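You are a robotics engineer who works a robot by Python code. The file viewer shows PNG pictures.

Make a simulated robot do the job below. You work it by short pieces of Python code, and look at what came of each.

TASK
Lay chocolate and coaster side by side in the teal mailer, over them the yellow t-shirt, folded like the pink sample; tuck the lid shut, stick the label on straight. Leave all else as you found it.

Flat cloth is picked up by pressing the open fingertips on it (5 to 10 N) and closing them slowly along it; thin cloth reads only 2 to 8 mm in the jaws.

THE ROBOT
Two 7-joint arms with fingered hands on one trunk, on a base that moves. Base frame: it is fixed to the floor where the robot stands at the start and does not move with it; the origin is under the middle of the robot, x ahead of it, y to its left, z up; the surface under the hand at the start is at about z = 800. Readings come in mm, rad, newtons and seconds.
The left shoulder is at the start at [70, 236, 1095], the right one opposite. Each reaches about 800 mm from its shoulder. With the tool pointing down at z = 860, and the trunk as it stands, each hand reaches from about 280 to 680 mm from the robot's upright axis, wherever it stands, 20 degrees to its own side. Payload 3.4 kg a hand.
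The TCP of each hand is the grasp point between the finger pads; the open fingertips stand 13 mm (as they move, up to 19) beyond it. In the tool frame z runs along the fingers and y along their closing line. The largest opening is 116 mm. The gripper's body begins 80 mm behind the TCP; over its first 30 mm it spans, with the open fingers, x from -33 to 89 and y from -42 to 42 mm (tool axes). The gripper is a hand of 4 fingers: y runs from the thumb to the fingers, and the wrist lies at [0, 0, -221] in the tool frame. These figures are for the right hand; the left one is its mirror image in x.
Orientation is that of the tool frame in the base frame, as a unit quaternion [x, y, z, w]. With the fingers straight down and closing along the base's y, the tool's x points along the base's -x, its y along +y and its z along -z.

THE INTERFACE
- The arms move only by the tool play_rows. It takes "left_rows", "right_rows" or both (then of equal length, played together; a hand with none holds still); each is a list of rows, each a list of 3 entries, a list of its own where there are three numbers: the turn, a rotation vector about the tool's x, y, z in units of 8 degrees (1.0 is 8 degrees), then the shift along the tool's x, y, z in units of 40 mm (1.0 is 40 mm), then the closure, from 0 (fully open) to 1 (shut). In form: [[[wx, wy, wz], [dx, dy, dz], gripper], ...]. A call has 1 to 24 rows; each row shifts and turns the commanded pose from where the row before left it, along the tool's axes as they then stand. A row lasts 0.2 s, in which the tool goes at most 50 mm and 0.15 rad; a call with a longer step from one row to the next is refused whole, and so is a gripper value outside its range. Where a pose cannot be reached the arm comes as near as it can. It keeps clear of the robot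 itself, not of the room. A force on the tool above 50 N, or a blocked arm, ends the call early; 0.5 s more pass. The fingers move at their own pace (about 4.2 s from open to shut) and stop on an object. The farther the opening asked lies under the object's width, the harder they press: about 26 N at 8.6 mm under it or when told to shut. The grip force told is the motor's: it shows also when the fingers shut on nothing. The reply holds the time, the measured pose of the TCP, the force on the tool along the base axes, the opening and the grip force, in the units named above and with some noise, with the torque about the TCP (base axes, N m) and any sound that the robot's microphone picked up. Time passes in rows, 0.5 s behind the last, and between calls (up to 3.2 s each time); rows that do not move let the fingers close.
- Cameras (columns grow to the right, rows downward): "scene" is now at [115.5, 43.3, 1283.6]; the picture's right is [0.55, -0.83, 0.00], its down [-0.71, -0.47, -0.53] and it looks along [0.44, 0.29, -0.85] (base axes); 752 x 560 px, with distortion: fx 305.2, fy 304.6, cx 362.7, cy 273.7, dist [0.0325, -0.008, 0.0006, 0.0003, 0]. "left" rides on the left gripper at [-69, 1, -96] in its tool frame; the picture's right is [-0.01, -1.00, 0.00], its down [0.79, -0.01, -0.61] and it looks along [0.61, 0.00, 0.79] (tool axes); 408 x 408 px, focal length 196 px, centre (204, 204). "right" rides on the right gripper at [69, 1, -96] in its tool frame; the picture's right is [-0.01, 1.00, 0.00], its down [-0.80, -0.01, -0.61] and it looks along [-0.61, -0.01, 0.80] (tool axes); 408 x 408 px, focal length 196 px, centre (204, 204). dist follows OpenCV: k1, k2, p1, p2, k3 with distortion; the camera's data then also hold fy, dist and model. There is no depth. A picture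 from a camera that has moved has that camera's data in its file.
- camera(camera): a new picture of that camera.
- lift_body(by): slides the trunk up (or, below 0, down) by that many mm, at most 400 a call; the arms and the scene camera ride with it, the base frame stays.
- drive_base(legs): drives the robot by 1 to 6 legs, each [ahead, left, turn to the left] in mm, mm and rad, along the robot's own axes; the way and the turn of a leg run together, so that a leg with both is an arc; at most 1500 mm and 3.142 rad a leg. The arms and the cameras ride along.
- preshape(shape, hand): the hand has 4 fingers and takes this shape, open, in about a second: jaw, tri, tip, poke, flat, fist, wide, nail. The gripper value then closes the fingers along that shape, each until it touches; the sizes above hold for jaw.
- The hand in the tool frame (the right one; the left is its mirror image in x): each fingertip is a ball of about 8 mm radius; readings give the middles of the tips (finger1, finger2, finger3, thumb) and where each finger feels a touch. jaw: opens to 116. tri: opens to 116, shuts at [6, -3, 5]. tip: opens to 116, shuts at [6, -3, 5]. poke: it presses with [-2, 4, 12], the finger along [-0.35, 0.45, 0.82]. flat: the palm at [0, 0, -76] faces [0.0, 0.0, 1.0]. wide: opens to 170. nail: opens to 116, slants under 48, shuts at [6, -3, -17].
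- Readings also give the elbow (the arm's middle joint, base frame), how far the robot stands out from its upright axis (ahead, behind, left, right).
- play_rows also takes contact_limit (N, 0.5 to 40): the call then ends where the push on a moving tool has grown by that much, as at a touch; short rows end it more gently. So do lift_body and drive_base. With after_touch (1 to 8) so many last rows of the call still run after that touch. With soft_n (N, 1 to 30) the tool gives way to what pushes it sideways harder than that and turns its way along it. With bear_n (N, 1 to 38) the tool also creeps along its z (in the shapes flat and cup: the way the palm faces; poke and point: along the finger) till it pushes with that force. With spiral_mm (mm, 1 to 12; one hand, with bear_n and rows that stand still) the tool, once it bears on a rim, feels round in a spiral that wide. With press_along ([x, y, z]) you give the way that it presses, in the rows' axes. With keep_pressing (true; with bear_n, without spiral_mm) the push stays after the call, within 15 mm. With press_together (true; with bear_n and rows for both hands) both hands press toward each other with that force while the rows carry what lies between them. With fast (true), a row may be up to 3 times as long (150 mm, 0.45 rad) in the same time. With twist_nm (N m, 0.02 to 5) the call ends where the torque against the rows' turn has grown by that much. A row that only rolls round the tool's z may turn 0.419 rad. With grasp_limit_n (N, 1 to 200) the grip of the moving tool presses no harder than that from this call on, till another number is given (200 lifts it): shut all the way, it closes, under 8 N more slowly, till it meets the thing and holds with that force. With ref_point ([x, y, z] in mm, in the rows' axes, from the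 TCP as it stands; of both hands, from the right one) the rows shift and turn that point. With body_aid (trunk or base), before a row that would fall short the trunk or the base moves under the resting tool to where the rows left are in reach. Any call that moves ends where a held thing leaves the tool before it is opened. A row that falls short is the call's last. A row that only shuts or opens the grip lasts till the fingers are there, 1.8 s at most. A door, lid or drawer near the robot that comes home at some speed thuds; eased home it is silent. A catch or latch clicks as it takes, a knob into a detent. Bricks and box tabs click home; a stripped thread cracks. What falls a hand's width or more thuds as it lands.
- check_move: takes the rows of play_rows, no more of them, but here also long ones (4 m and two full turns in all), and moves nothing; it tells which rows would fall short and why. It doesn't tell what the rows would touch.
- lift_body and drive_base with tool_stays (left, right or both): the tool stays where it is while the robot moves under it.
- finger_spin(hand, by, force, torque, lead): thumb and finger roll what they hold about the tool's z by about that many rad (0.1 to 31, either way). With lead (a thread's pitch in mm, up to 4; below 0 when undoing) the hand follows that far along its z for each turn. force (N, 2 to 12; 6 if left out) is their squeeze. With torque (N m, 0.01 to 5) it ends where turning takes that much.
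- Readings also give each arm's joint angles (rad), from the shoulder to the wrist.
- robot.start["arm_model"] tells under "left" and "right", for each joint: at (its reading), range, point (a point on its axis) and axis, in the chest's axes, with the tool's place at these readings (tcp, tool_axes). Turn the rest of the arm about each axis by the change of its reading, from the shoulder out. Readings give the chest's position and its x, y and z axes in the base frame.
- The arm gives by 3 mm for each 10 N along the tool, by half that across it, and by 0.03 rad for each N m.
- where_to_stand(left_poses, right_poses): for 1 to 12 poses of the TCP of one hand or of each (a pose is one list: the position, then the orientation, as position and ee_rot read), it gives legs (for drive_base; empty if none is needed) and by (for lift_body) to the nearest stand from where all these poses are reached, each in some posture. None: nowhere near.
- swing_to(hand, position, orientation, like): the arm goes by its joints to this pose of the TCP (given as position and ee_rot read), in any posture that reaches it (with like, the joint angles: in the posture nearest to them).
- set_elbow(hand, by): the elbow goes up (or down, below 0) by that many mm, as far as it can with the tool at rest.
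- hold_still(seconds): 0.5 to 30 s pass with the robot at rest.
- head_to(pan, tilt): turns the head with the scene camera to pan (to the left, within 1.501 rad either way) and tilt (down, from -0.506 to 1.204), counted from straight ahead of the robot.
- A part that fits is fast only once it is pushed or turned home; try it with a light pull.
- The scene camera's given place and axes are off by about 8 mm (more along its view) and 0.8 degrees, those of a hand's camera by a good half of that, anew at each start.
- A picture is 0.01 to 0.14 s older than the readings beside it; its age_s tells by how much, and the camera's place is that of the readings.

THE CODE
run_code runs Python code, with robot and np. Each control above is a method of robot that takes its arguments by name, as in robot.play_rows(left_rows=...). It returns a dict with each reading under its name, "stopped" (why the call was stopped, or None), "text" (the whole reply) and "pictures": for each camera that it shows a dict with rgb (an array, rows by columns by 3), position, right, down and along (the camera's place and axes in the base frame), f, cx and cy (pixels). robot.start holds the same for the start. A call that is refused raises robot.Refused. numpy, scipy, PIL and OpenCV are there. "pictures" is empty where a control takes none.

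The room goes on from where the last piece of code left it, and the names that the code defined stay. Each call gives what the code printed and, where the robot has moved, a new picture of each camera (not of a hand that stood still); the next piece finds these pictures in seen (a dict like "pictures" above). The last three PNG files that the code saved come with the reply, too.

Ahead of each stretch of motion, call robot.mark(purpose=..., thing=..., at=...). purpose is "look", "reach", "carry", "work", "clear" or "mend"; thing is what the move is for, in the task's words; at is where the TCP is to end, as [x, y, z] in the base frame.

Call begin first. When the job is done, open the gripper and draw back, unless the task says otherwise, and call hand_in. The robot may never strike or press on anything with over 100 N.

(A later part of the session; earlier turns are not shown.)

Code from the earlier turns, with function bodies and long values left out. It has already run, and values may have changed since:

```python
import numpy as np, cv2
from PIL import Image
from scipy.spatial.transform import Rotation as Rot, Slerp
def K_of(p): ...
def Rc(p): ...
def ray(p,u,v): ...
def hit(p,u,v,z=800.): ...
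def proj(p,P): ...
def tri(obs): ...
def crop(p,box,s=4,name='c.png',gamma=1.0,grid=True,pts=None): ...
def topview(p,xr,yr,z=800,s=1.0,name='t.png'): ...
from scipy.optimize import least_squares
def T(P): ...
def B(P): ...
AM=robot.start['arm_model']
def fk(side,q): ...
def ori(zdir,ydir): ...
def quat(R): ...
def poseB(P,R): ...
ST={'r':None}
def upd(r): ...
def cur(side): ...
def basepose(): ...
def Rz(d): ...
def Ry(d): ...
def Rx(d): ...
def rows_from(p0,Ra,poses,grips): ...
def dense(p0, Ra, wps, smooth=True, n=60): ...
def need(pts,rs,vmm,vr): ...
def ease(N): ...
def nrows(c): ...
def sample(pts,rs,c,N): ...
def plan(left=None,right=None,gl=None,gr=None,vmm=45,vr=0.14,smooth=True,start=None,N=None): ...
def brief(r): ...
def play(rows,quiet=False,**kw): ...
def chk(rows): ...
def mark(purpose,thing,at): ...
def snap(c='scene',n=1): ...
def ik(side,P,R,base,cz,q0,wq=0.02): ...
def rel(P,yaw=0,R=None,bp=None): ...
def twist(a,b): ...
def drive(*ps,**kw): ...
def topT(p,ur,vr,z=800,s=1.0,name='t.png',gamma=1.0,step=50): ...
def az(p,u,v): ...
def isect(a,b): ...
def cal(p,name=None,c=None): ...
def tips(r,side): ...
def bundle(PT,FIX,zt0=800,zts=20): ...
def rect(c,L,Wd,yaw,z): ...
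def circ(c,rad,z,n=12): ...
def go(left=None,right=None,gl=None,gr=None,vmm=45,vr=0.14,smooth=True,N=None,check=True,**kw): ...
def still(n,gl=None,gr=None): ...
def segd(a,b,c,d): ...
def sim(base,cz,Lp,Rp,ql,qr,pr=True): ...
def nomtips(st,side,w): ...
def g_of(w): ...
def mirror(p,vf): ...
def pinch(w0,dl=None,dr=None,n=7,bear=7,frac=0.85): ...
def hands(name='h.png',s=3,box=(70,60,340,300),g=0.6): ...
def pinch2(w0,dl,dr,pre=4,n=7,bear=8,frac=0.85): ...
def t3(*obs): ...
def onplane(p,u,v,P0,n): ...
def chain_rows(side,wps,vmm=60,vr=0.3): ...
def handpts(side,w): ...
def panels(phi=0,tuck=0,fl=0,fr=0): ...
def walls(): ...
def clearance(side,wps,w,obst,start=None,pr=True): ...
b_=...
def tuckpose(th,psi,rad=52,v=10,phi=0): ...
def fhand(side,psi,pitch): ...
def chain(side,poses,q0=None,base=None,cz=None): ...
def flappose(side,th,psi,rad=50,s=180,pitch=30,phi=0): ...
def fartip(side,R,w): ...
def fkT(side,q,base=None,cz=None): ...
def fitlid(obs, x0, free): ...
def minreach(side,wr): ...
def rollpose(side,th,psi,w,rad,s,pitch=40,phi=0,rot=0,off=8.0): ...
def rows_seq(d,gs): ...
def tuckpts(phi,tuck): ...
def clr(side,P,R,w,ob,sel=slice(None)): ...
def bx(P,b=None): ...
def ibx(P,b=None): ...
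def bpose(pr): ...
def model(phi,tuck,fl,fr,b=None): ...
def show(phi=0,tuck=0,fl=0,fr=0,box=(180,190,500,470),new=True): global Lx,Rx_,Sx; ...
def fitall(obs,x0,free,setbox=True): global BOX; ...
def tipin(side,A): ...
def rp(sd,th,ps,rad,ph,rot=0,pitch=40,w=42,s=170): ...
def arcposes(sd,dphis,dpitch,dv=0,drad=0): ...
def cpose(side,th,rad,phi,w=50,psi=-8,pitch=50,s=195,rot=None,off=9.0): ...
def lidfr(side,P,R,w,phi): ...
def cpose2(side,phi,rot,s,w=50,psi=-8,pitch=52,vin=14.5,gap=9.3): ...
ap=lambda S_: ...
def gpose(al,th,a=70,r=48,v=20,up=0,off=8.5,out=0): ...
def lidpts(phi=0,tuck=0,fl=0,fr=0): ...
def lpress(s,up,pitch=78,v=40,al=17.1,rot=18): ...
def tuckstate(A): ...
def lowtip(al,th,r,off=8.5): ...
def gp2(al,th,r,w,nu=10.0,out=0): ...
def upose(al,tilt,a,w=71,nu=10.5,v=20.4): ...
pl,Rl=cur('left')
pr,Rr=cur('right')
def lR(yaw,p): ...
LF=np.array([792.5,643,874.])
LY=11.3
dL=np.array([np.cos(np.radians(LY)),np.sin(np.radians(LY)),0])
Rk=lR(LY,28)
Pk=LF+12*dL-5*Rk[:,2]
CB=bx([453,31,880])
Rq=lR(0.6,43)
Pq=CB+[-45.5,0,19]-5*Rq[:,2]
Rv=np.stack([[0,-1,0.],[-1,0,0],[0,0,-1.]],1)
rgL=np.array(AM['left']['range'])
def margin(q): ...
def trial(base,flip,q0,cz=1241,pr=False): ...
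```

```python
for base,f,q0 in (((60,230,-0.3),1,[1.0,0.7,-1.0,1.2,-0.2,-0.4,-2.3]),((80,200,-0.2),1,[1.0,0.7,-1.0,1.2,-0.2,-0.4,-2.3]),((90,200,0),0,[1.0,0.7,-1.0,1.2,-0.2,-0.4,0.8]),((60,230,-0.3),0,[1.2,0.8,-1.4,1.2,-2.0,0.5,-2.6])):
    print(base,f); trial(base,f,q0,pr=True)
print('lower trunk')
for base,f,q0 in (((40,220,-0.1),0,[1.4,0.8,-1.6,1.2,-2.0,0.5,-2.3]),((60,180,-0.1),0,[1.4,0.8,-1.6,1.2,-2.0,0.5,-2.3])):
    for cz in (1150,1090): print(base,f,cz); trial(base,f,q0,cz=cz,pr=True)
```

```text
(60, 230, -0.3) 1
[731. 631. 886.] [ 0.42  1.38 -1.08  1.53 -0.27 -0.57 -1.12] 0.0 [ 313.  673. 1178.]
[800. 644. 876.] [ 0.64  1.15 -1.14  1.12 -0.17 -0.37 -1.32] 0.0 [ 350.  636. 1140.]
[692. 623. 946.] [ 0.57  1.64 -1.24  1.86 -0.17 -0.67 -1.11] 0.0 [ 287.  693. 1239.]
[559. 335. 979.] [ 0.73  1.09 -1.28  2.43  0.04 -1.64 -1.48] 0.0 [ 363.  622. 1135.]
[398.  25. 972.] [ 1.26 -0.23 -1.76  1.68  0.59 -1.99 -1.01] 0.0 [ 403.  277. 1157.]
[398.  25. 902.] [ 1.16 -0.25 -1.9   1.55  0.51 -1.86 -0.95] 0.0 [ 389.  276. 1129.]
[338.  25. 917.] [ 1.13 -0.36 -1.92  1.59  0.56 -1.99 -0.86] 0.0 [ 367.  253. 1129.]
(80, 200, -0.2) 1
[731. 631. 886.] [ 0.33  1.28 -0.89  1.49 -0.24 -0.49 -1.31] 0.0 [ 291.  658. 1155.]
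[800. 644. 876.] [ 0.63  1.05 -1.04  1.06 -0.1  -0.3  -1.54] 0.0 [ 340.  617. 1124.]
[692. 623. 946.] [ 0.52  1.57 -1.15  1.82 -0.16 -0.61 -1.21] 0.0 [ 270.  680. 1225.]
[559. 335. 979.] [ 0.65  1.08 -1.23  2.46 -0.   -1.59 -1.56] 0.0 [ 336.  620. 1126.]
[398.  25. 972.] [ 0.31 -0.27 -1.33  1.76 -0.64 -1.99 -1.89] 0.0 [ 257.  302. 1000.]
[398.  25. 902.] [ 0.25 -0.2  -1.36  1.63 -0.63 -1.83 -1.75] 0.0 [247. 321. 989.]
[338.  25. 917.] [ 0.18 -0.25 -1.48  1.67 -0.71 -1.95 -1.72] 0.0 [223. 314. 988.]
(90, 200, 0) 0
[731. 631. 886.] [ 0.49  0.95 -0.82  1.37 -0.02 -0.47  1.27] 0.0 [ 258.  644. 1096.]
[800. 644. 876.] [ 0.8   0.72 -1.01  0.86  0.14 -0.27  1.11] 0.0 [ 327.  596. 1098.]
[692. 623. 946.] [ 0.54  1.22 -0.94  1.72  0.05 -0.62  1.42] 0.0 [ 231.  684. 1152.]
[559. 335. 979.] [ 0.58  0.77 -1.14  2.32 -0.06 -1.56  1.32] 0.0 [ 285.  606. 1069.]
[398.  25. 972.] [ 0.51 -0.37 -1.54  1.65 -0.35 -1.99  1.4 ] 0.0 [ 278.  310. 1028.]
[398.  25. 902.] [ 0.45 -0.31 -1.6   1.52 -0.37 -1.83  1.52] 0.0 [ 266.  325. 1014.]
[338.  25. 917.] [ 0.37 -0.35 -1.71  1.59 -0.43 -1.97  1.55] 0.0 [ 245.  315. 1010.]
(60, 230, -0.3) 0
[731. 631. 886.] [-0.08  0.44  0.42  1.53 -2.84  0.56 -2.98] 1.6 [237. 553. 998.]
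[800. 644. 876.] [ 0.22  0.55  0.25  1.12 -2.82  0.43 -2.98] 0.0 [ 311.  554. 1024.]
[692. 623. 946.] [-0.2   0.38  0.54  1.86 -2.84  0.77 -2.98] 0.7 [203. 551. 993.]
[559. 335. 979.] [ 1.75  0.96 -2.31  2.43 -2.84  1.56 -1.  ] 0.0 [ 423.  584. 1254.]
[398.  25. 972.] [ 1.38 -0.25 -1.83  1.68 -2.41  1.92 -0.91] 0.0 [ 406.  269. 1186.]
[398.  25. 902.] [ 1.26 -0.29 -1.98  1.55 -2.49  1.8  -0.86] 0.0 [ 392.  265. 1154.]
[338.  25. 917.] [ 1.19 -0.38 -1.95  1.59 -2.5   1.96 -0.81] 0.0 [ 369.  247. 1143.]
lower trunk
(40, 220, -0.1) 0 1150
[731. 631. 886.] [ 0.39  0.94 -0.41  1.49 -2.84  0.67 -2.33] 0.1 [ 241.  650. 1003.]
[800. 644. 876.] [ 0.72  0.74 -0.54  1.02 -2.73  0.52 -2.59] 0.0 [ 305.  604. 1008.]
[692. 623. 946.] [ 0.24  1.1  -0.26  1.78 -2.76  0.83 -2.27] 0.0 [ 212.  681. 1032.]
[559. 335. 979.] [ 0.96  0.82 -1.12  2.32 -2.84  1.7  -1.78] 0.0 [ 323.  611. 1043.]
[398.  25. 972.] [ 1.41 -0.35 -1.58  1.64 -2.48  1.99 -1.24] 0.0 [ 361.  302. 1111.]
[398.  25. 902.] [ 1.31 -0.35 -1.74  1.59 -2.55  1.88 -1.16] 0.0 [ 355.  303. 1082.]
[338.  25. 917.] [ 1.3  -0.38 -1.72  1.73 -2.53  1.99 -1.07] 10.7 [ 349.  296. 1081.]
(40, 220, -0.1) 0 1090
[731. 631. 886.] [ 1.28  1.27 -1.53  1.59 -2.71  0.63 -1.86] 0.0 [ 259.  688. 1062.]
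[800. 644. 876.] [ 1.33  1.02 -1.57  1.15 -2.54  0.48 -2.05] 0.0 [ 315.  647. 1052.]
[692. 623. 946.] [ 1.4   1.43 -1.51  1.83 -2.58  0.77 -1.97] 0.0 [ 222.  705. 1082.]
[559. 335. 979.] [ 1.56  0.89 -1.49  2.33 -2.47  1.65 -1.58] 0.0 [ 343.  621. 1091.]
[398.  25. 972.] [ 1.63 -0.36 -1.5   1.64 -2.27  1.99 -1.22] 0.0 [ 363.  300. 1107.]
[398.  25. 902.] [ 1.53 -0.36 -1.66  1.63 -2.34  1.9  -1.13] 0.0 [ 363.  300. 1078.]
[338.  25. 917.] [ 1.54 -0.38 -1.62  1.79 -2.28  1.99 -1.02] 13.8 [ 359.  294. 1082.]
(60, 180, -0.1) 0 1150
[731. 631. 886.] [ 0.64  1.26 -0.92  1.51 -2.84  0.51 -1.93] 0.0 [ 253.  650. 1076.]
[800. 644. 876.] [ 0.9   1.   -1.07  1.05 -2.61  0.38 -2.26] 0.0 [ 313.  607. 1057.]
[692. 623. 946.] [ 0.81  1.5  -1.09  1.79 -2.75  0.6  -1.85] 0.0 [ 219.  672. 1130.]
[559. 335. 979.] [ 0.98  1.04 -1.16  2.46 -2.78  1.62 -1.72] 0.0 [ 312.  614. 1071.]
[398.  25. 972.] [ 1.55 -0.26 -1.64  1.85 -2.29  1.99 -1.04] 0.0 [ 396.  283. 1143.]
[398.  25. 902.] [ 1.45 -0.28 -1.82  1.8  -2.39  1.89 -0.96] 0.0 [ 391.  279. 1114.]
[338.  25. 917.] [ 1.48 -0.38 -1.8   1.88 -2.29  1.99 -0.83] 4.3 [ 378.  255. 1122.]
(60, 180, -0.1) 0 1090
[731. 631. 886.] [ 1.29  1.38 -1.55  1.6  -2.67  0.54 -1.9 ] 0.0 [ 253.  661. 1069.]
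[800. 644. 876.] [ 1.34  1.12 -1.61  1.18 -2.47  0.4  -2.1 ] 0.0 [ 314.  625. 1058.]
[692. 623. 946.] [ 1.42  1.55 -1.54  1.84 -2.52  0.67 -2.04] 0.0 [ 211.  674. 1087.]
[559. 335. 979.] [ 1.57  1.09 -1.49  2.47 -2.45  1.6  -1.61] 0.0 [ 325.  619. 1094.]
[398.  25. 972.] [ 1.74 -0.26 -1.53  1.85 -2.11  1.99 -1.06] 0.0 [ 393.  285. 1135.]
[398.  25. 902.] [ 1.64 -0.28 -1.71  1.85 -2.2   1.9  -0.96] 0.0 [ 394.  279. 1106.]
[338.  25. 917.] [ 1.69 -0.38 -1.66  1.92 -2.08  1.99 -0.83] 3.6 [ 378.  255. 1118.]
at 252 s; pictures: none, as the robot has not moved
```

```python
def ikm(side,P,R,base,cz,q0):
    Rb=Rot.from_euler('z',base[2]).as_matrix(); Pc=Rb.T@(np.array(P,float)-np.array([base[0],base[1],cz])); Rcq=Rb.T@R
    rg=np.array(AM[side]['range']); q0=np.clip(np.array(q0,float),rg[:,0]+.03,rg[:,1]-.03)
    def f(q):
        p,Rq,_=fk(side,q); mg=np.minimum(q-rg[:,0],rg[:,1]-q)
        return np.concatenate([(p-Pc)/2,Rot.from_matrix(Rq.T@Rcq).as_rotvec()*100,0.02*(q-q0),0.5*np.maximum(0,0.4-mg)])
    s=least_squares(f,q0,bounds=(rg[:,0]+.01,rg[:,1]-.01),max_nfev=40); p,Rq,pts=fk(side,s.x)
    return s.x,np.linalg.norm(p-Pc)+np.degrees(Rot.from_matrix(Rq.T@Rcq).magnitude())
Rq=lR(0.6,45); Pq=CB+[-45.5,0,19]-5*Rq[:,2]
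res=[]
for cz in (1090,1140):
  for h in (-0.3,-0.15,0):
    for u in (-40,0,40):
      for v in (100,140,180,220):
        b=np.array([u,v,h],float); out=[]
        q,e=ikm('left',Pk,Rk,b,cz,[1.33,1.0,-1.57,1.1,-2.5,0.45,-2.1]); out.append((e,margin(q),q[3]))
        if e>1 or q[3]<0.55: continue
        for P in (Pq+[0,0,50],Pq+[-35,0,8]):
            q,e=ikm('left',P,Rq,b,cz,[1.5,-0.1,-1.7,1.8,-2.3,1.7,-1.1]); out.append((e,margin(q),q[3]))
        res.append((min(o[1] for o in out)-max(o[0] for o in out)*0.05,cz,h,u,v,np.round(out,2).tolist()))
for r_ in sorted(res,reverse=True)[:12]: print(r_)
```

```text
(np.float64(0.3073639893666159), 1090, -0.3, 40, 140, [[0.0, 0.65, 1.12], [0.01, 0.37, 2.14], [0.01, 0.31, 2.16]])
(np.float64(0.29655431705305413), 1090, -0.3, 0, 180, [[0.0, 0.62, 0.99], [0.0, 0.34, 1.93], [0.0, 0.3, 1.97]])
(np.float64(0.2832779746874942), 1090, -0.3, -40, 220, [[0.0, 0.6, 0.76], [0.01, 0.33, 1.69], [0.01, 0.28, 1.74]])
(np.float64(0.26798561102795854), 1140, -0.3, 0, 180, [[0.0, 0.46, 0.86], [0.01, 0.37, 1.93], [0.0, 0.27, 1.94]])
(np.float64(0.26669596594112344), 1140, -0.3, 40, 140, [[0.0, 0.4, 1.01], [0.0, 0.37, 2.14], [0.01, 0.27, 2.13]])
(np.float64(0.2606247217948403), 1140, -0.3, -40, 220, [[0.0, 0.55, 0.58], [0.01, 0.34, 1.68], [0.0, 0.26, 1.71]])
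(np.float64(0.2236883757469977), 1090, -0.3, 40, 180, [[0.0, 0.38, 1.26], [0.0, 0.32, 1.97], [0.02, 0.22, 1.99]])
(np.float64(0.20886961844991989), 1090, -0.3, 0, 140, [[0.01, 0.21, 0.8], [0.0, 0.36, 2.1], [0.0, 0.38, 2.14]])
(np.float64(0.2069812073935844), 1090, -0.15, 40, 140, [[0.0, 0.5, 0.96], [0.0, 0.33, 2.04], [0.0, 0.21, 2.07]])
(np.float64(0.19673930095121034), 1090, -0.3, 0, 220, [[0.0, 0.39, 1.11], [0.0, 0.29, 1.75], [0.0, 0.2, 1.78]])
(np.float64(0.19497932884286368), 1140, -0.15, 40, 140, [[0.0, 0.66, 0.84], [0.01, 0.29, 2.03], [0.02, 0.2, 2.04]])
(np.float64(0.1867478910898518), 1090, -0.15, 0, 180, [[0.0, 0.45, 0.76], [0.0, 0.27, 1.8], [0.0, 0.19, 1.85]])
at 252 s; pictures: none, as the robot has not moved
```

```python
SB=np.array([25,160,-0.3]); DZ=-135.
def pre(P,R,b=SB,dz=DZ):
    a=basepose(); Ra_=Rot.from_euler('z',a[2]-b[2]).as_matrix()
    return Ra_@(np.array(P,float)-[b[0],b[1],0])+[a[0],a[1],-dz],Ra_@R
Lpre=pre(Pk-105*dL+[0,0,35],lR(LY,30)); Rpre=pre([CB[0]+70,-65,985],Rv)
print(Lpre[0],Rpre[0])
b0=basepose(); ql=np.array(ST['r']['left_joint angles'])
q1,e=ikm('left',*Lpre,b0,1241,[1.35,1.3,-1.55,1.5,-2.6,0.6,-1.9]); print(q1,e)
wl=[fkT('left',ql+(q1-ql)*t) for t in (0.25,0.5,0.75)]
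wl=[(P+[-25,0,dz],R) for (P,R),dz in zip(wl,(15,12,6))]+[Lpre]
print([w[0].round() for w in wl])
wr=[Rpre]
rows=plan(left=wl,right=wr,gl=g_of(32),gr=g_of(50),vmm=46); c=chk(rows)
chain('left',wl); chain('right',wr)
```

```text
[ 490.98  683.37 1046.35] [ 527.55  -27.74 1120.  ]
[ 1.48  1.75 -1.75  1.7  -2.53  0.49 -2.02] 0.004772726153009212
[array([623., 212., 972.]), array([625., 398., 995.]), array([ 568.,  561., 1021.]), array([ 491.,  683., 1046.])]
17 rows: every row is in reach
left fingertips at the last pose, as now bent (base frame): [[255.0, 813.0, 1072.0], [227.0, 838.0, 1071.0], [205.0, 813.0, 1014.0], [233.0, 789.0, 1014.0]]
right fingertips at the last pose, as now bent (base frame): [[483.0, 112.0, 1116.0], [460.0, 142.0, 1115.0], [528.0, 194.0, 1115.0], [552.0, 164.0, 1115.0]]
left [623. 212. 972.] [ 1.43  0.69 -1.63  1.51 -2.08  1.01 -2.02] 0.0 0.0 elb [ 281.  427. 1209.]
left [625. 398. 995.] [ 1.42  1.08 -1.63  1.61 -2.24  0.85 -2.04] 0.0 0.0 elb [ 206.  502. 1218.]
left [ 568.  561. 1021.] [ 1.4   1.47 -1.65  1.7  -2.39  0.66 -2.04] 0.0 0.0 elb [ 110.  542. 1230.]
left [ 491.  683. 1046.] [ 1.4   1.75 -1.69  1.7  -2.54  0.48 -2.  ] 0.0 0.0 elb [  34.  547. 1242.]
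right [ 528.  -28. 1120.] [ 1.85  0.29 -1.68  1.2  -1.31  1.64  0.6 ] 0.0 0.0 elb [ 320. -249. 1313.]
at 252 s; pictures: scene
```

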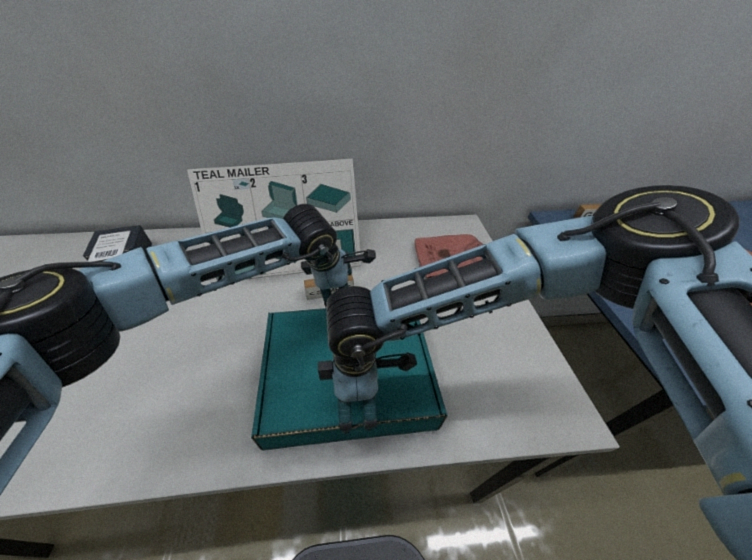

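```python
mark('reach','label',Pk)
play(rows,quiet=True)
drive(SB)
print(cur('left')[0],cur('right')[0])
```

```text
t 259.3 stopped None base [ 23.31 158.98  -0.3 ] chest z 1241.6
  left [ 699.76  622.59 1043.3 ] z [ 0.85  0.17 -0.5 ] y [0.49 0.1  0.87] F [-5.68  4.29  4.2 ] w 32.4 gf 0.1 q [1.417, 1.775, -1.703, 1.737, -2.567, 0.483, -1.976] elb [ 219.  632. 1242.]
  right [ 517.53  -67.43 1120.  ] z [ 0. -0. -1.] y [-1.    0.01 -0.  ] F [-0.71 -0.49 -0.3 ] w 49.2 gf 0.0 q [1.885, 0.321, -1.724, 1.257, -1.274, 1.611, 0.62] elb [ 249. -221. 1321.]
[ 699.76  622.59 1043.3 ] [ 517.53  -67.43 1120.  ]
at 259 s; pictures: scene, right, left
```

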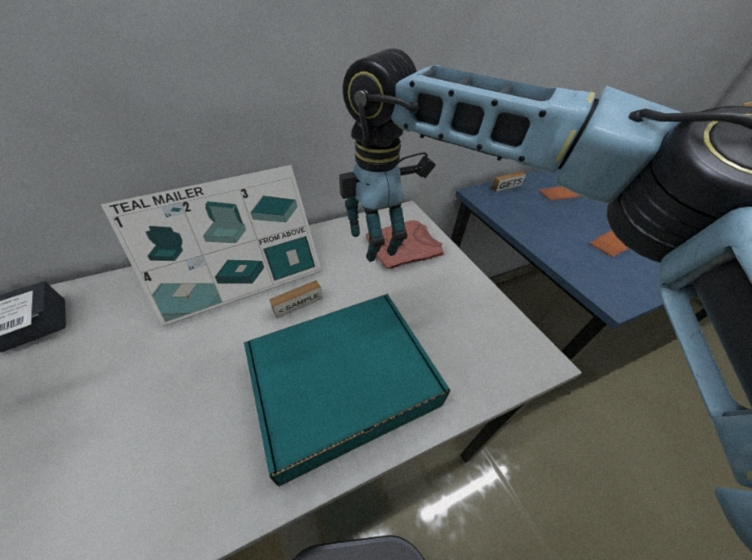

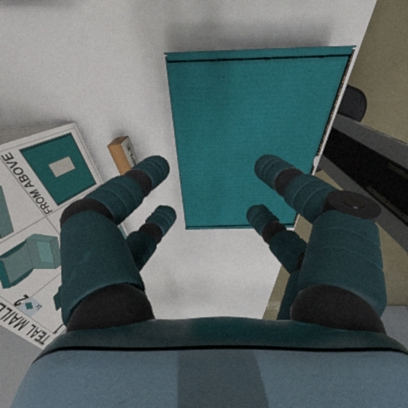

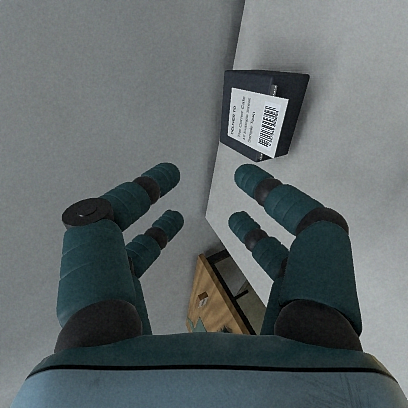

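```python
La=snap('left',4); Sa=snap('scene',4); Ra_=snap('right',4)
mark('reach','label',cur('left')[0]+[0,0,DZ])
r=upd(robot.lift_body(by=DZ)); brief(r)
Lb=snap('left',4); Rb2=snap('right',4); Sb=snap('scene',3)
LC=np.array([[785,680,874],[800,606,874],[898,704,876],[913,627,875.]])
crop(La,(205,55,325,175),8,'a.png',0.7,pts=proj(cal(La),B(LC)))
crop(Lb,(100,30,300,230),5,'b.png',0.7,pts=proj(cal(Lb),B(LC)))
```

```text
t 261.5 stopped None base [ 23.35 159.07  -0.3 ] chest z 1106.0
  left [698.44 621.58 909.8 ] z [ 0.85  0.17 -0.5 ] y [0.49 0.1  0.87] F [-5.1   4.72  4.8 ] w 32.4 gf 0.0 q [1.396, 1.777, -1.684, 1.738, -2.566, 0.483, -1.97] elb [ 219.  632. 1108.]
  right [516.51 -68.76 986.4 ] z [ 0. -0. -1.] y [-1.    0.01 -0.  ] F [-0.51 -0.24  0.  ] w 49.2 gf 0.0 q [1.89, 0.321, -1.726, 1.253, -1.271, 1.613, 0.618] elb [ 249. -221. 1186.]
at 261 s; pictures: scene, right, left, a.png, b.png
```

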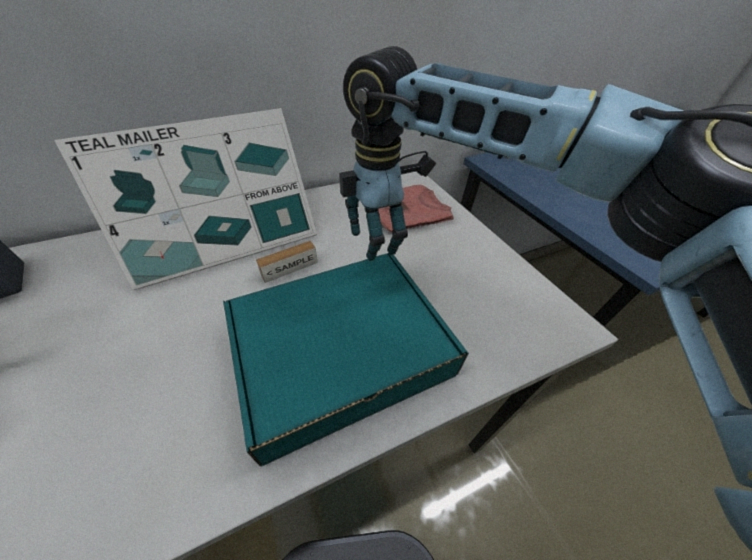

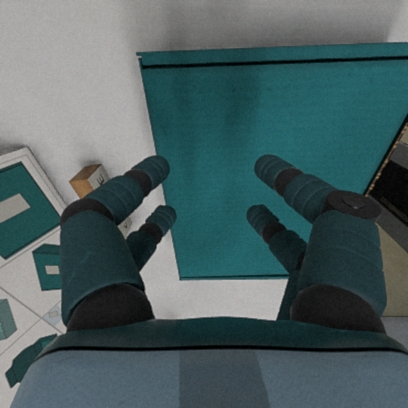

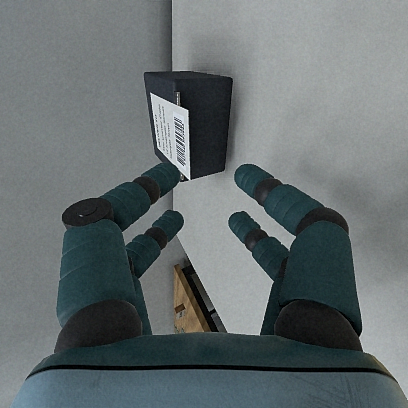

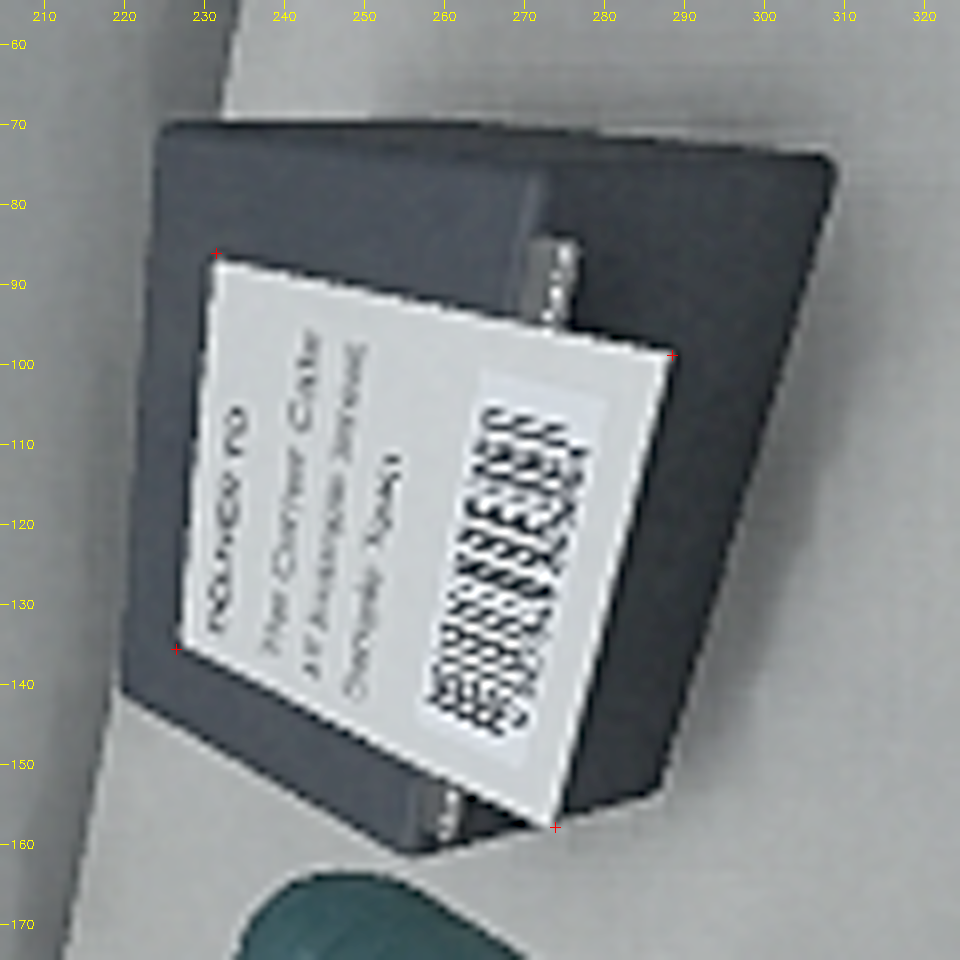

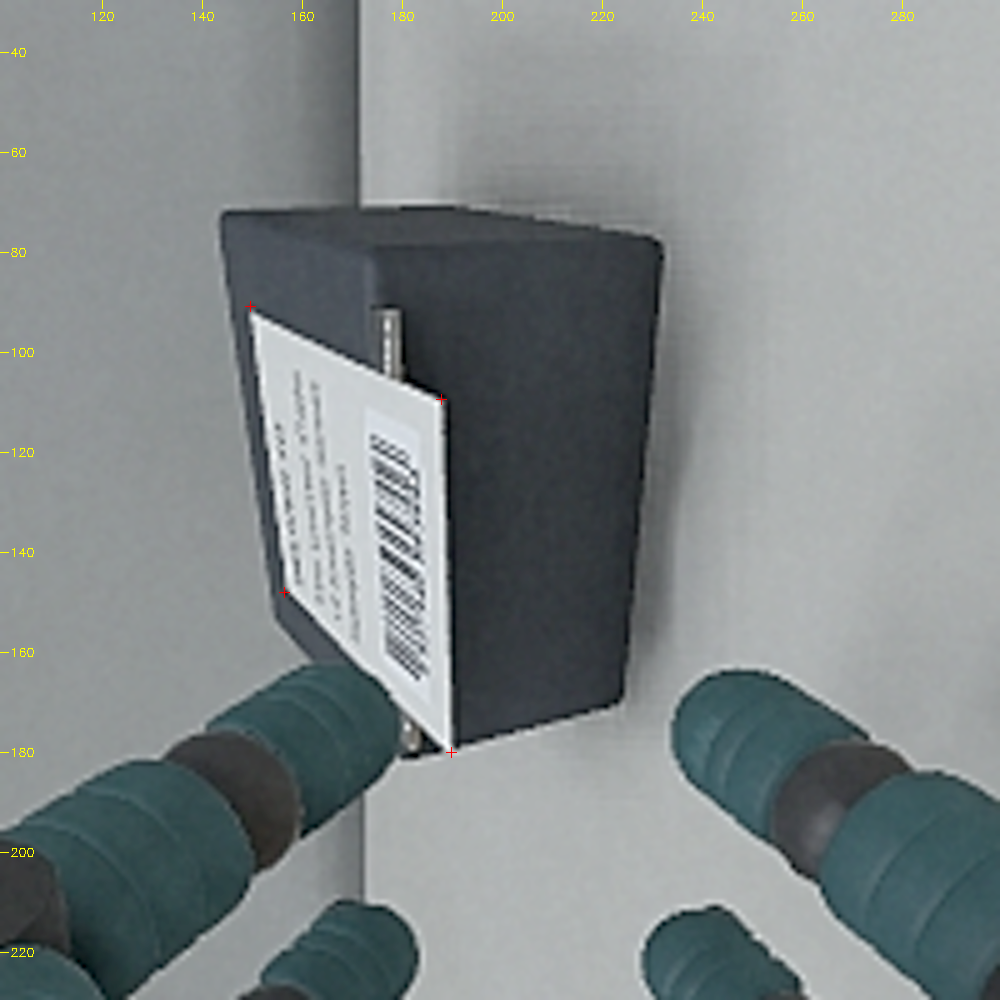

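```python
LCn=np.array([t3((La,274,158.2),(Lb,190.3,180.3)),t3((La,288.8,98.6),(Lb,188.6,109.3)),t3((La,227,135.5),(Lb,156.7,147.8)),t3((La,231.5,86.8),(Lb,149.7,91.3))]); print(LCn)
pe=t3((La,276.7,84.6),(Lb,179.7,91.5)); print('peel',pe)
f_=LCn[:2].mean(0); b_=LCn[2:].mean(0); dd=(b_-f_); print(f_,np.linalg.norm(dd),np.degrees(np.arctan2(dd[1],dd[0])),np.degrees(np.arctan2(*( (LCn[1]-LCn[0])[:2]*[1,-1]))),np.linalg.norm(LCn[1]-LCn[0]),(pe-f_)@dd/np.linalg.norm(dd))
crop(Sb,(235,175,325,255),12,'a.png',0.7)
crop(Ra_,(0,115,120,235),8,'b.png',0.7)
```

```text
Traceback (most recent call last):
  File "code131", line 1, in <module>
    LCn=np.array([t3((La,274,158.2),(Lb,190.3,180.3)),t3((La,288.8,98.6),(Lb,188.6,109.3)),t3((La,227,135.5),(Lb,156.7,147.8)),t3((La,231.5,86.8),(Lb,149.7,91.3))]); print(LCn)
ValueError: setting an array element with a sequence. The requested array has an inhomogeneous shape after 2 dimensions. The detected shape was (4, 2) + inhomogeneous part.
at 261 s; pictures: none, as the robot has not moved
```

```python
tt3=lambda *a: t3(*a)[0]
LCn=np.array([tt3((La,274,158.2),(Lb,190.3,180.3)),tt3((La,288.8,98.6),(Lb,188.6,109.3)),tt3((La,227,135.5),(Lb,156.7,147.8)),tt3((La,231.5,86.8),(Lb,149.7,91.3))]); print(LCn)
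pe=tt3((La,276.7,84.6),(Lb,179.7,91.5)); print('peel',pe)
f_=LCn[:2].mean(0); b_=LCn[2:].mean(0); dd=(b_-f_); print(f_,np.linalg.norm(dd),np.degrees(np.arctan2(dd[1],dd[0])),np.degrees(np.arctan2(*( (LCn[1]-LCn[0])[:2]*[1,-1]))),np.linalg.norm(LCn[1]-LCn[0]),(pe-f_)@dd/np.linalg.norm(dd))
crop(Sb,(235,175,325,255),12,'a.png',0.7)
crop(Ra_,(0,115,120,235),8,'b.png',0.7)
```

```text
[[785.11 680.71 873.4 ]
 [800.69 606.18 872.83]
 [897.72 703.56 875.4 ]
 [913.42 627.84 874.67]]
peel [828.9  600.02 869.55]
[792.9  643.45 873.11] 114.85889273698223 11.17346826872219 11.801814557561505 76.14953566284905 26.833419156394836
at 261 s; pictures: a.png, b.png
```

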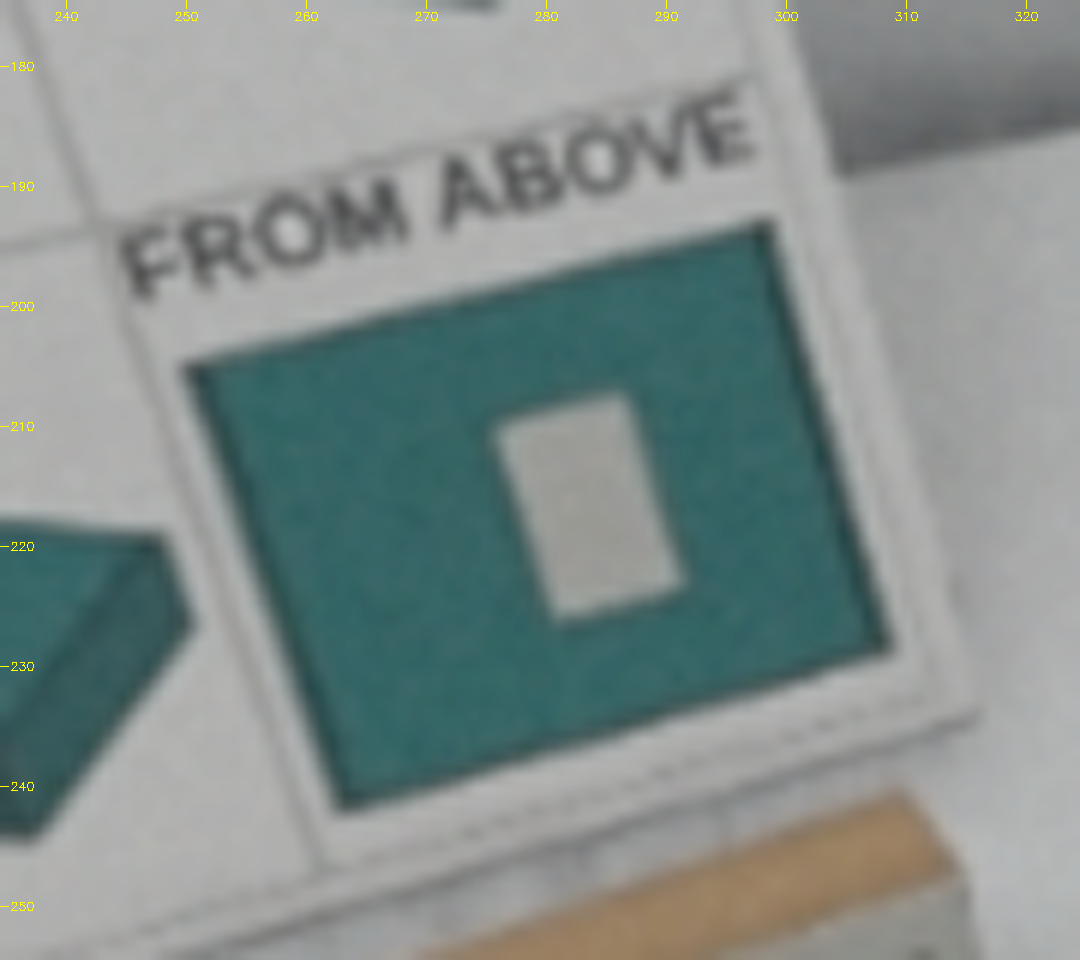

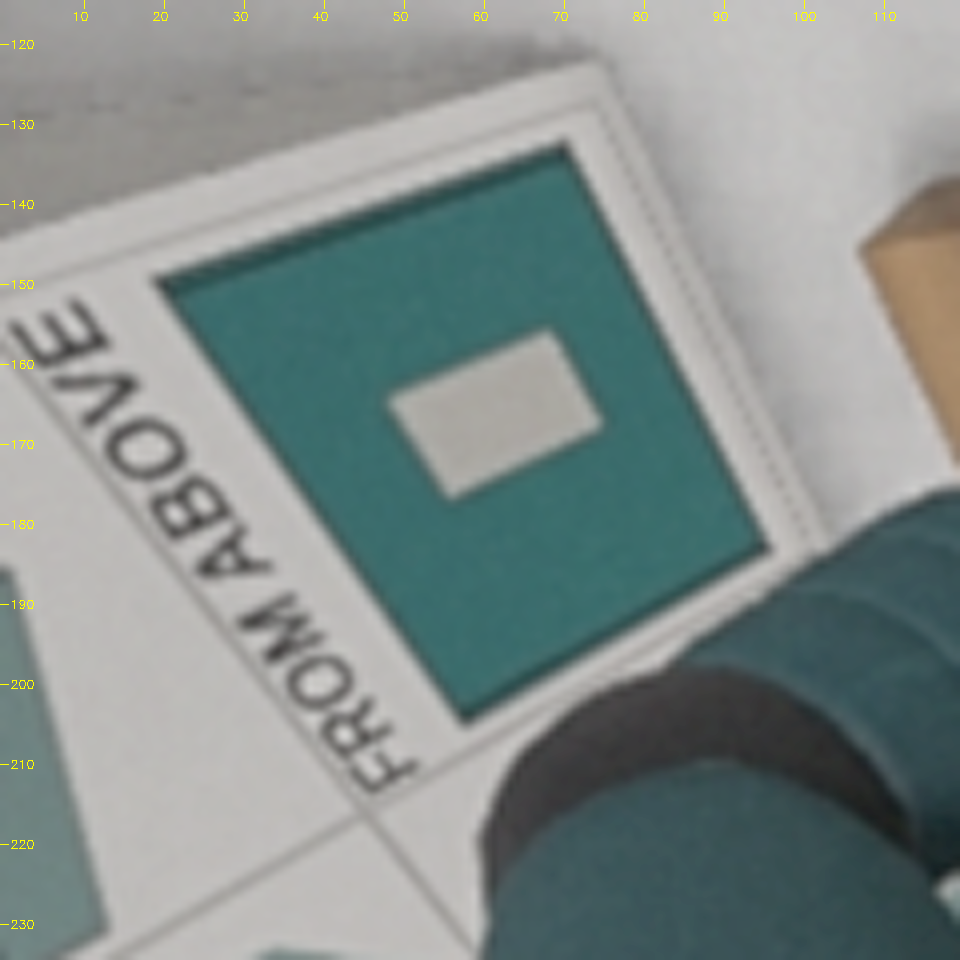

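```python
dst=np.float32([[-169.5,131],[169.5,131],[169.5,-131],[-169.5,-131]])
for src,lab in (([[249.5,204.7],[299,192.7],[309,229],[262.5,242.5]],[[275.7,209.7],[286.7,207],[291.7,223],[280.7,226.5]]),
                ([[57.7,205.3],[18.5,149],[70.3,132],[96,183.3]],[[55.7,177],[47.7,164],[68.5,155.5],[75,167.5]])):
    H_=cv2.getPerspectiveTransform(np.float32(src),dst); o=cv2.perspectiveTransform(np.float32([lab]),H_)[0]; print(o.round(1).tolist(),o.mean(0))
# rectified view of the whole card
src=np.float32([[57,139],[281,109],[316,234],[135,290]]); H_=cv2.getPerspectiveTransform(src,np.float32([[0,0],[1400,0],[1400,990],[0,990]]))
im=cv2.warpPerspective(Sb['rgb'],H_,(1400,990),flags=cv2.INTER_CUBIC); Image.fromarray((255*(im/255.)**0.7).astype(np.uint8)).save('a.png')
```

```text
[[-17.600000381469727, 59.099998474121094], [59.5, 58.29999923706055], [61.20000076293945, -56.099998474121094], [-19.100000381469727, -59.099998474121094]] [21.01  0.54]
[[-20.299999237060547, 59.0], [58.5, 58.099998474121094], [58.099998474121094, -59.400001525878906], [-18.100000381469727, -59.20000076293945]] [19.54 -0.38]
at 261 s; pictures: a.png
```

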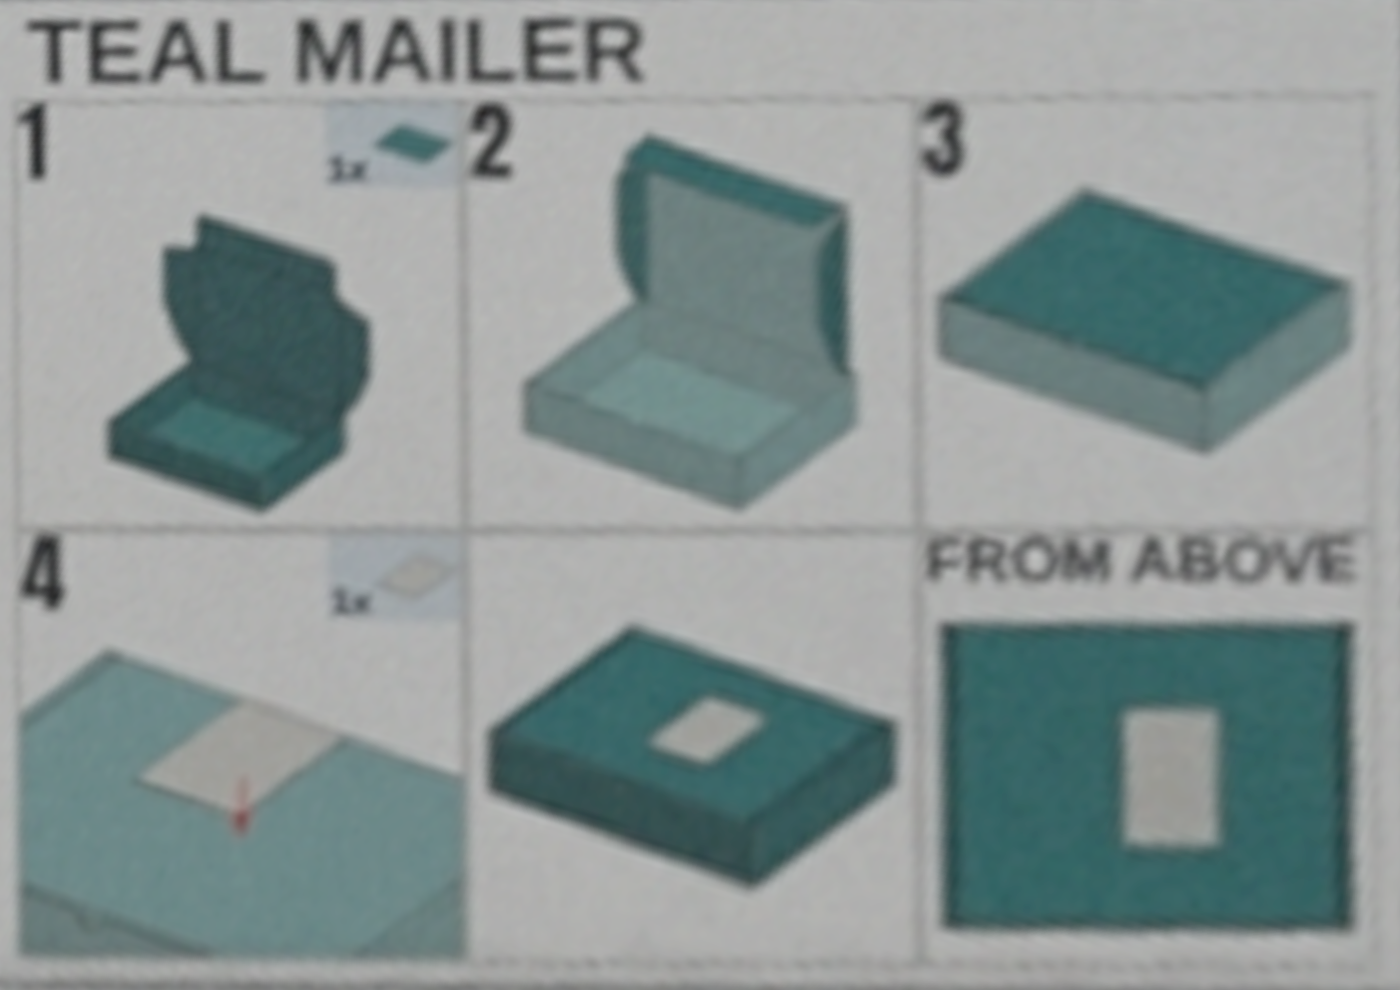

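```python
LF=np.array([792.9,643.4,873.2]); LY=11.4; dL=np.array([np.cos(np.radians(LY)),np.sin(np.radians(LY)),0])
Rk=lR(LY,28); Pk=LF+11.5*dL-5*Rk[:,2]
wl=[(Pk-48*dL+[0,0,3],Rk),(Pk,Rk)]
mark('reach','label',Pk)
go(left=wl,gl=[g_of(32),g_of(26),g_of(20)],vmm=18,grasp_limit_n=12)
Lc=snap('left',3)
crop(Lc,(100,80,320,300),4,'a.png',0.7,pts=proj(cal(Lc),B(LCn)))
print(T(tips(ST['r'],'left')), (T(tips(ST['r'],'left'))-LF)@dL)
```

```text
9 rows: every row is in reach
left fingertips at the last pose, as now bent (base frame): [[555.0, 870.0, 895.0], [536.0, 903.0, 894.0], [516.0, 891.0, 852.0], [536.0, 859.0, 852.0]]
t 263.9 stopped None base [ 23.25 159.11  -0.3 ] chest z 1106.0
  left [800.4  644.91 875.4 ] z [ 0.87  0.17 -0.47] y [0.46 0.09 0.88] F [-5.83  4.46  3.9 ] w 18.4 gf 0.0 q [1.386, 1.367, -1.772, 1.121, -2.402, 0.248, -2.075] elb [ 319.  589. 1085.]
  right [516.61 -68.8  985.5 ] z [ 0. -0. -1.] y [-1.    0.01 -0.  ] F [-0.54 -0.02  0.1 ] w 49.2 gf 0.0 q [1.89, 0.323, -1.726, 1.257, -1.272, 1.611, 0.62] elb [ 249. -221. 1186.]
   > left joints allow a turn about the tool's z of: [1.571, -6.283]
[[817.4  628.62 888.39]
 [809.76 665.74 889.05]
 [792.8  662.54 857.23]
 [799.69 625.67 857.39]] [21.1  20.94  3.68  3.15]
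at 264 s; pictures: scene, left, a.png
```

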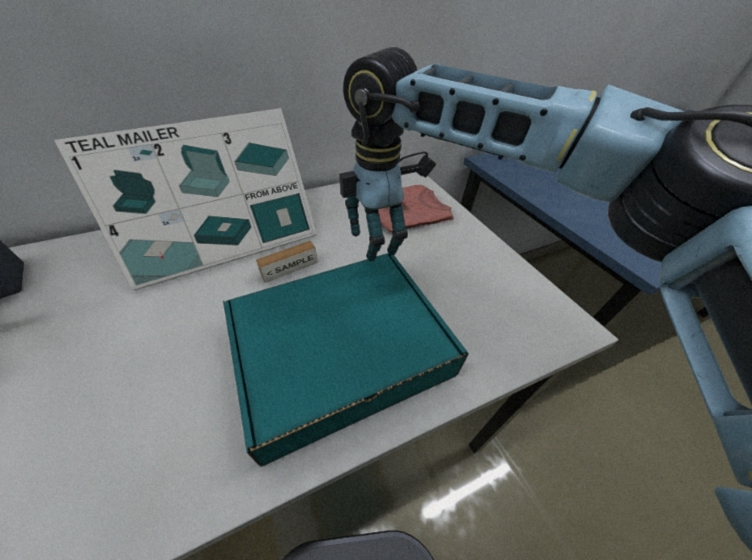

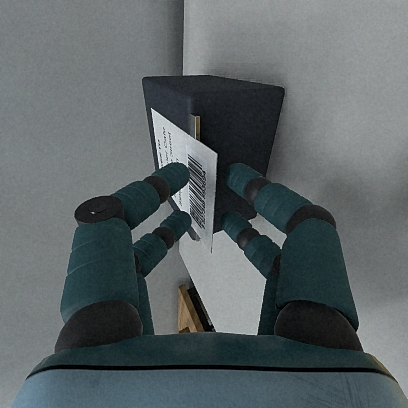

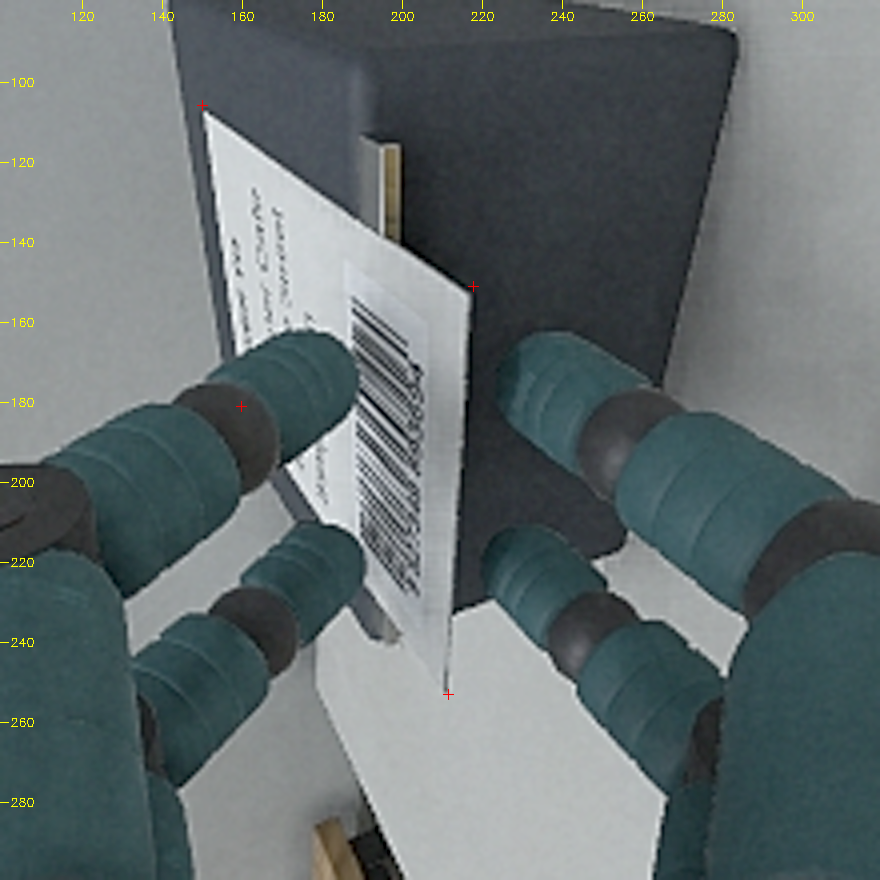

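```python
p0,Ra=cur('left')
rows={'left_rows':rows_from(p0,Ra,[(p0+3*dL,Ra)],[g_of(12)])+[[[0,0,0],[0,0,0],1.0]]}
play(rows,grasp_limit_n=12)
Ld=snap('left',3)
crop(Ld,(100,80,320,300),4,'a.png',0.7,pts=proj(cal(Ld),B(LCn)))
print(np.array(ST['r']['left_fingertips']),T(tips(ST['r'],'left')), (T(tips(ST['r'],'left'))-LF)@dL)
Pg_,Rg_=cur('left')
```

```text
t 265.5 stopped None base [ 23.38 159.17  -0.3 ] chest z 1106.0
  left [803.56 645.68 876.4 ] z [ 0.87  0.17 -0.47] y [0.46 0.09 0.88] F [-3.88  5.13  7.6 ] w 0.0 gf 10.3 q [1.389, 1.353, -1.777, 1.096, -2.384, 0.239, -2.091] elb [ 323.  587. 1085.]
  right [516.48 -68.86 985.4 ] z [ 0. -0. -1.] y [-1.    0.01 -0.  ] F [-0.48 -0.15  0.2 ] w 49.2 gf 0.1 q [1.888, 0.323, -1.726, 1.257, -1.272, 1.611, 0.62] elb [ 249. -221. 1186.]
   > left_touch: [[-17.7, 3.5, 6.7], [19.3, 2.8, 6.8], [19.2, 0.0, 1.3], [-19.3, -0.5, 1.7]]
   > left joints allow a turn about the tool's z of: [1.571, -6.283]
[[-19.1   9.5   5.1]
 [ 19.3   7.7   4.1]
 [ 19.7  -5.    4.1]
 [-17.9  -5.5   4.2]] [[816.05 628.69 882.43]
 [806.91 666.02 881.23]
 [800.99 665.24 870.02]
 [808.13 628.32 869.61]] [19.79 18.21 12.24 11.95]
at 265 s; pictures: scene, left, a.png
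```

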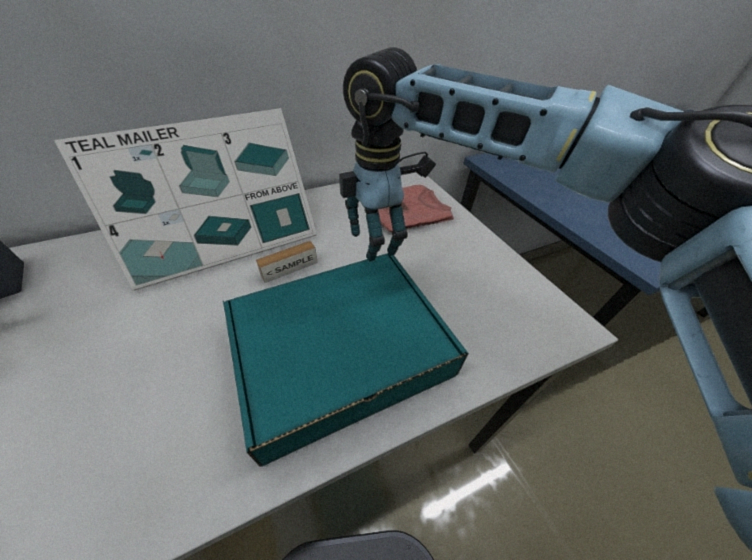

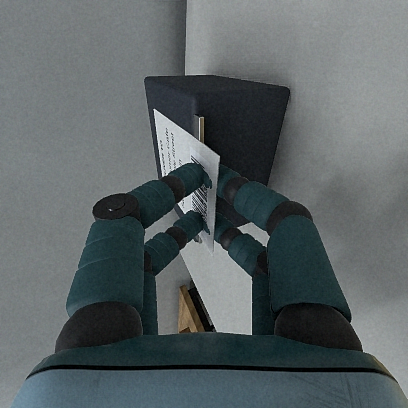

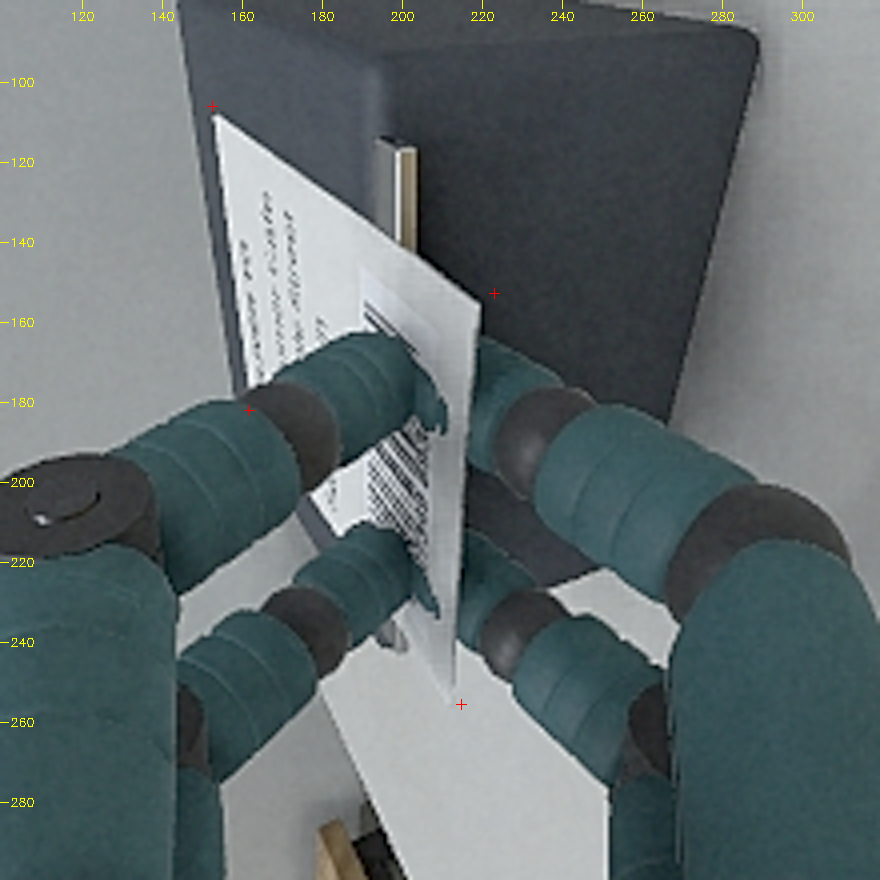

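```python
p0,Ra=cur('left')
wl=[(p0-14*dL+[0,0,10],Ra),(p0-32*dL+[0,0,30],Ra)]
mark('carry','label',wl[-1][0])
go(left=wl,gl=1,vmm=6,contact_limit=10)
Le=snap('left',3)
crop(Le,(100,50,340,300),4,'a.png',0.7,pts=proj(cal(Le),B(LCn)))
```

```text
10 rows: every row is in reach
left fingertips at the last pose, as now bent (base frame): [[524.0, 852.0, 911.0], [503.0, 884.0, 910.0], [498.0, 880.0, 899.0], [517.0, 849.0, 899.0]]
t 266.8 stopped stopped in row 4 (left hand): the force on the tool changed by as much as was asked; the commanded pose now lies on the row's line, as far along as the tool got base [ 23.12 159.05  -0.3 ] chest z 1106.1
  left [800.05 644.82 881.9 ] z [ 0.87  0.17 -0.47] y [0.46 0.09 0.88] F [-8.94  2.92  8.6 ] w 0.0 gf 12.4 q [1.396, 1.368, -1.77, 1.121, -2.375, 0.251, -2.108] elb [ 319.  589. 1086.]
  right [515.74 -69.12 985.7 ] z [ 0.  0. -1.] y [-1.    0.01 -0.  ] F [-0.25  0.2  -0.2 ] w 49.2 gf 0.2 q [1.888, 0.319, -1.726, 1.253, -1.272, 1.611, 0.618] elb [ 249. -221. 1186.]
   > left_touch: [[-19.6, 2.7, 6.2], [19.1, 3.2, 5.7], [20.0, 2.2, 2.1], [-19.3, 2.0, 3.0]]
   > left joints allow a turn about the tool's z of: [1.571, -6.283]
   > stopped in row 4 (left hand): the force on the tool changed by as much as was asked; the commanded pose now lies on the row's line, as far along as the tool got
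at 267 s; pictures: scene, left, a.png
```

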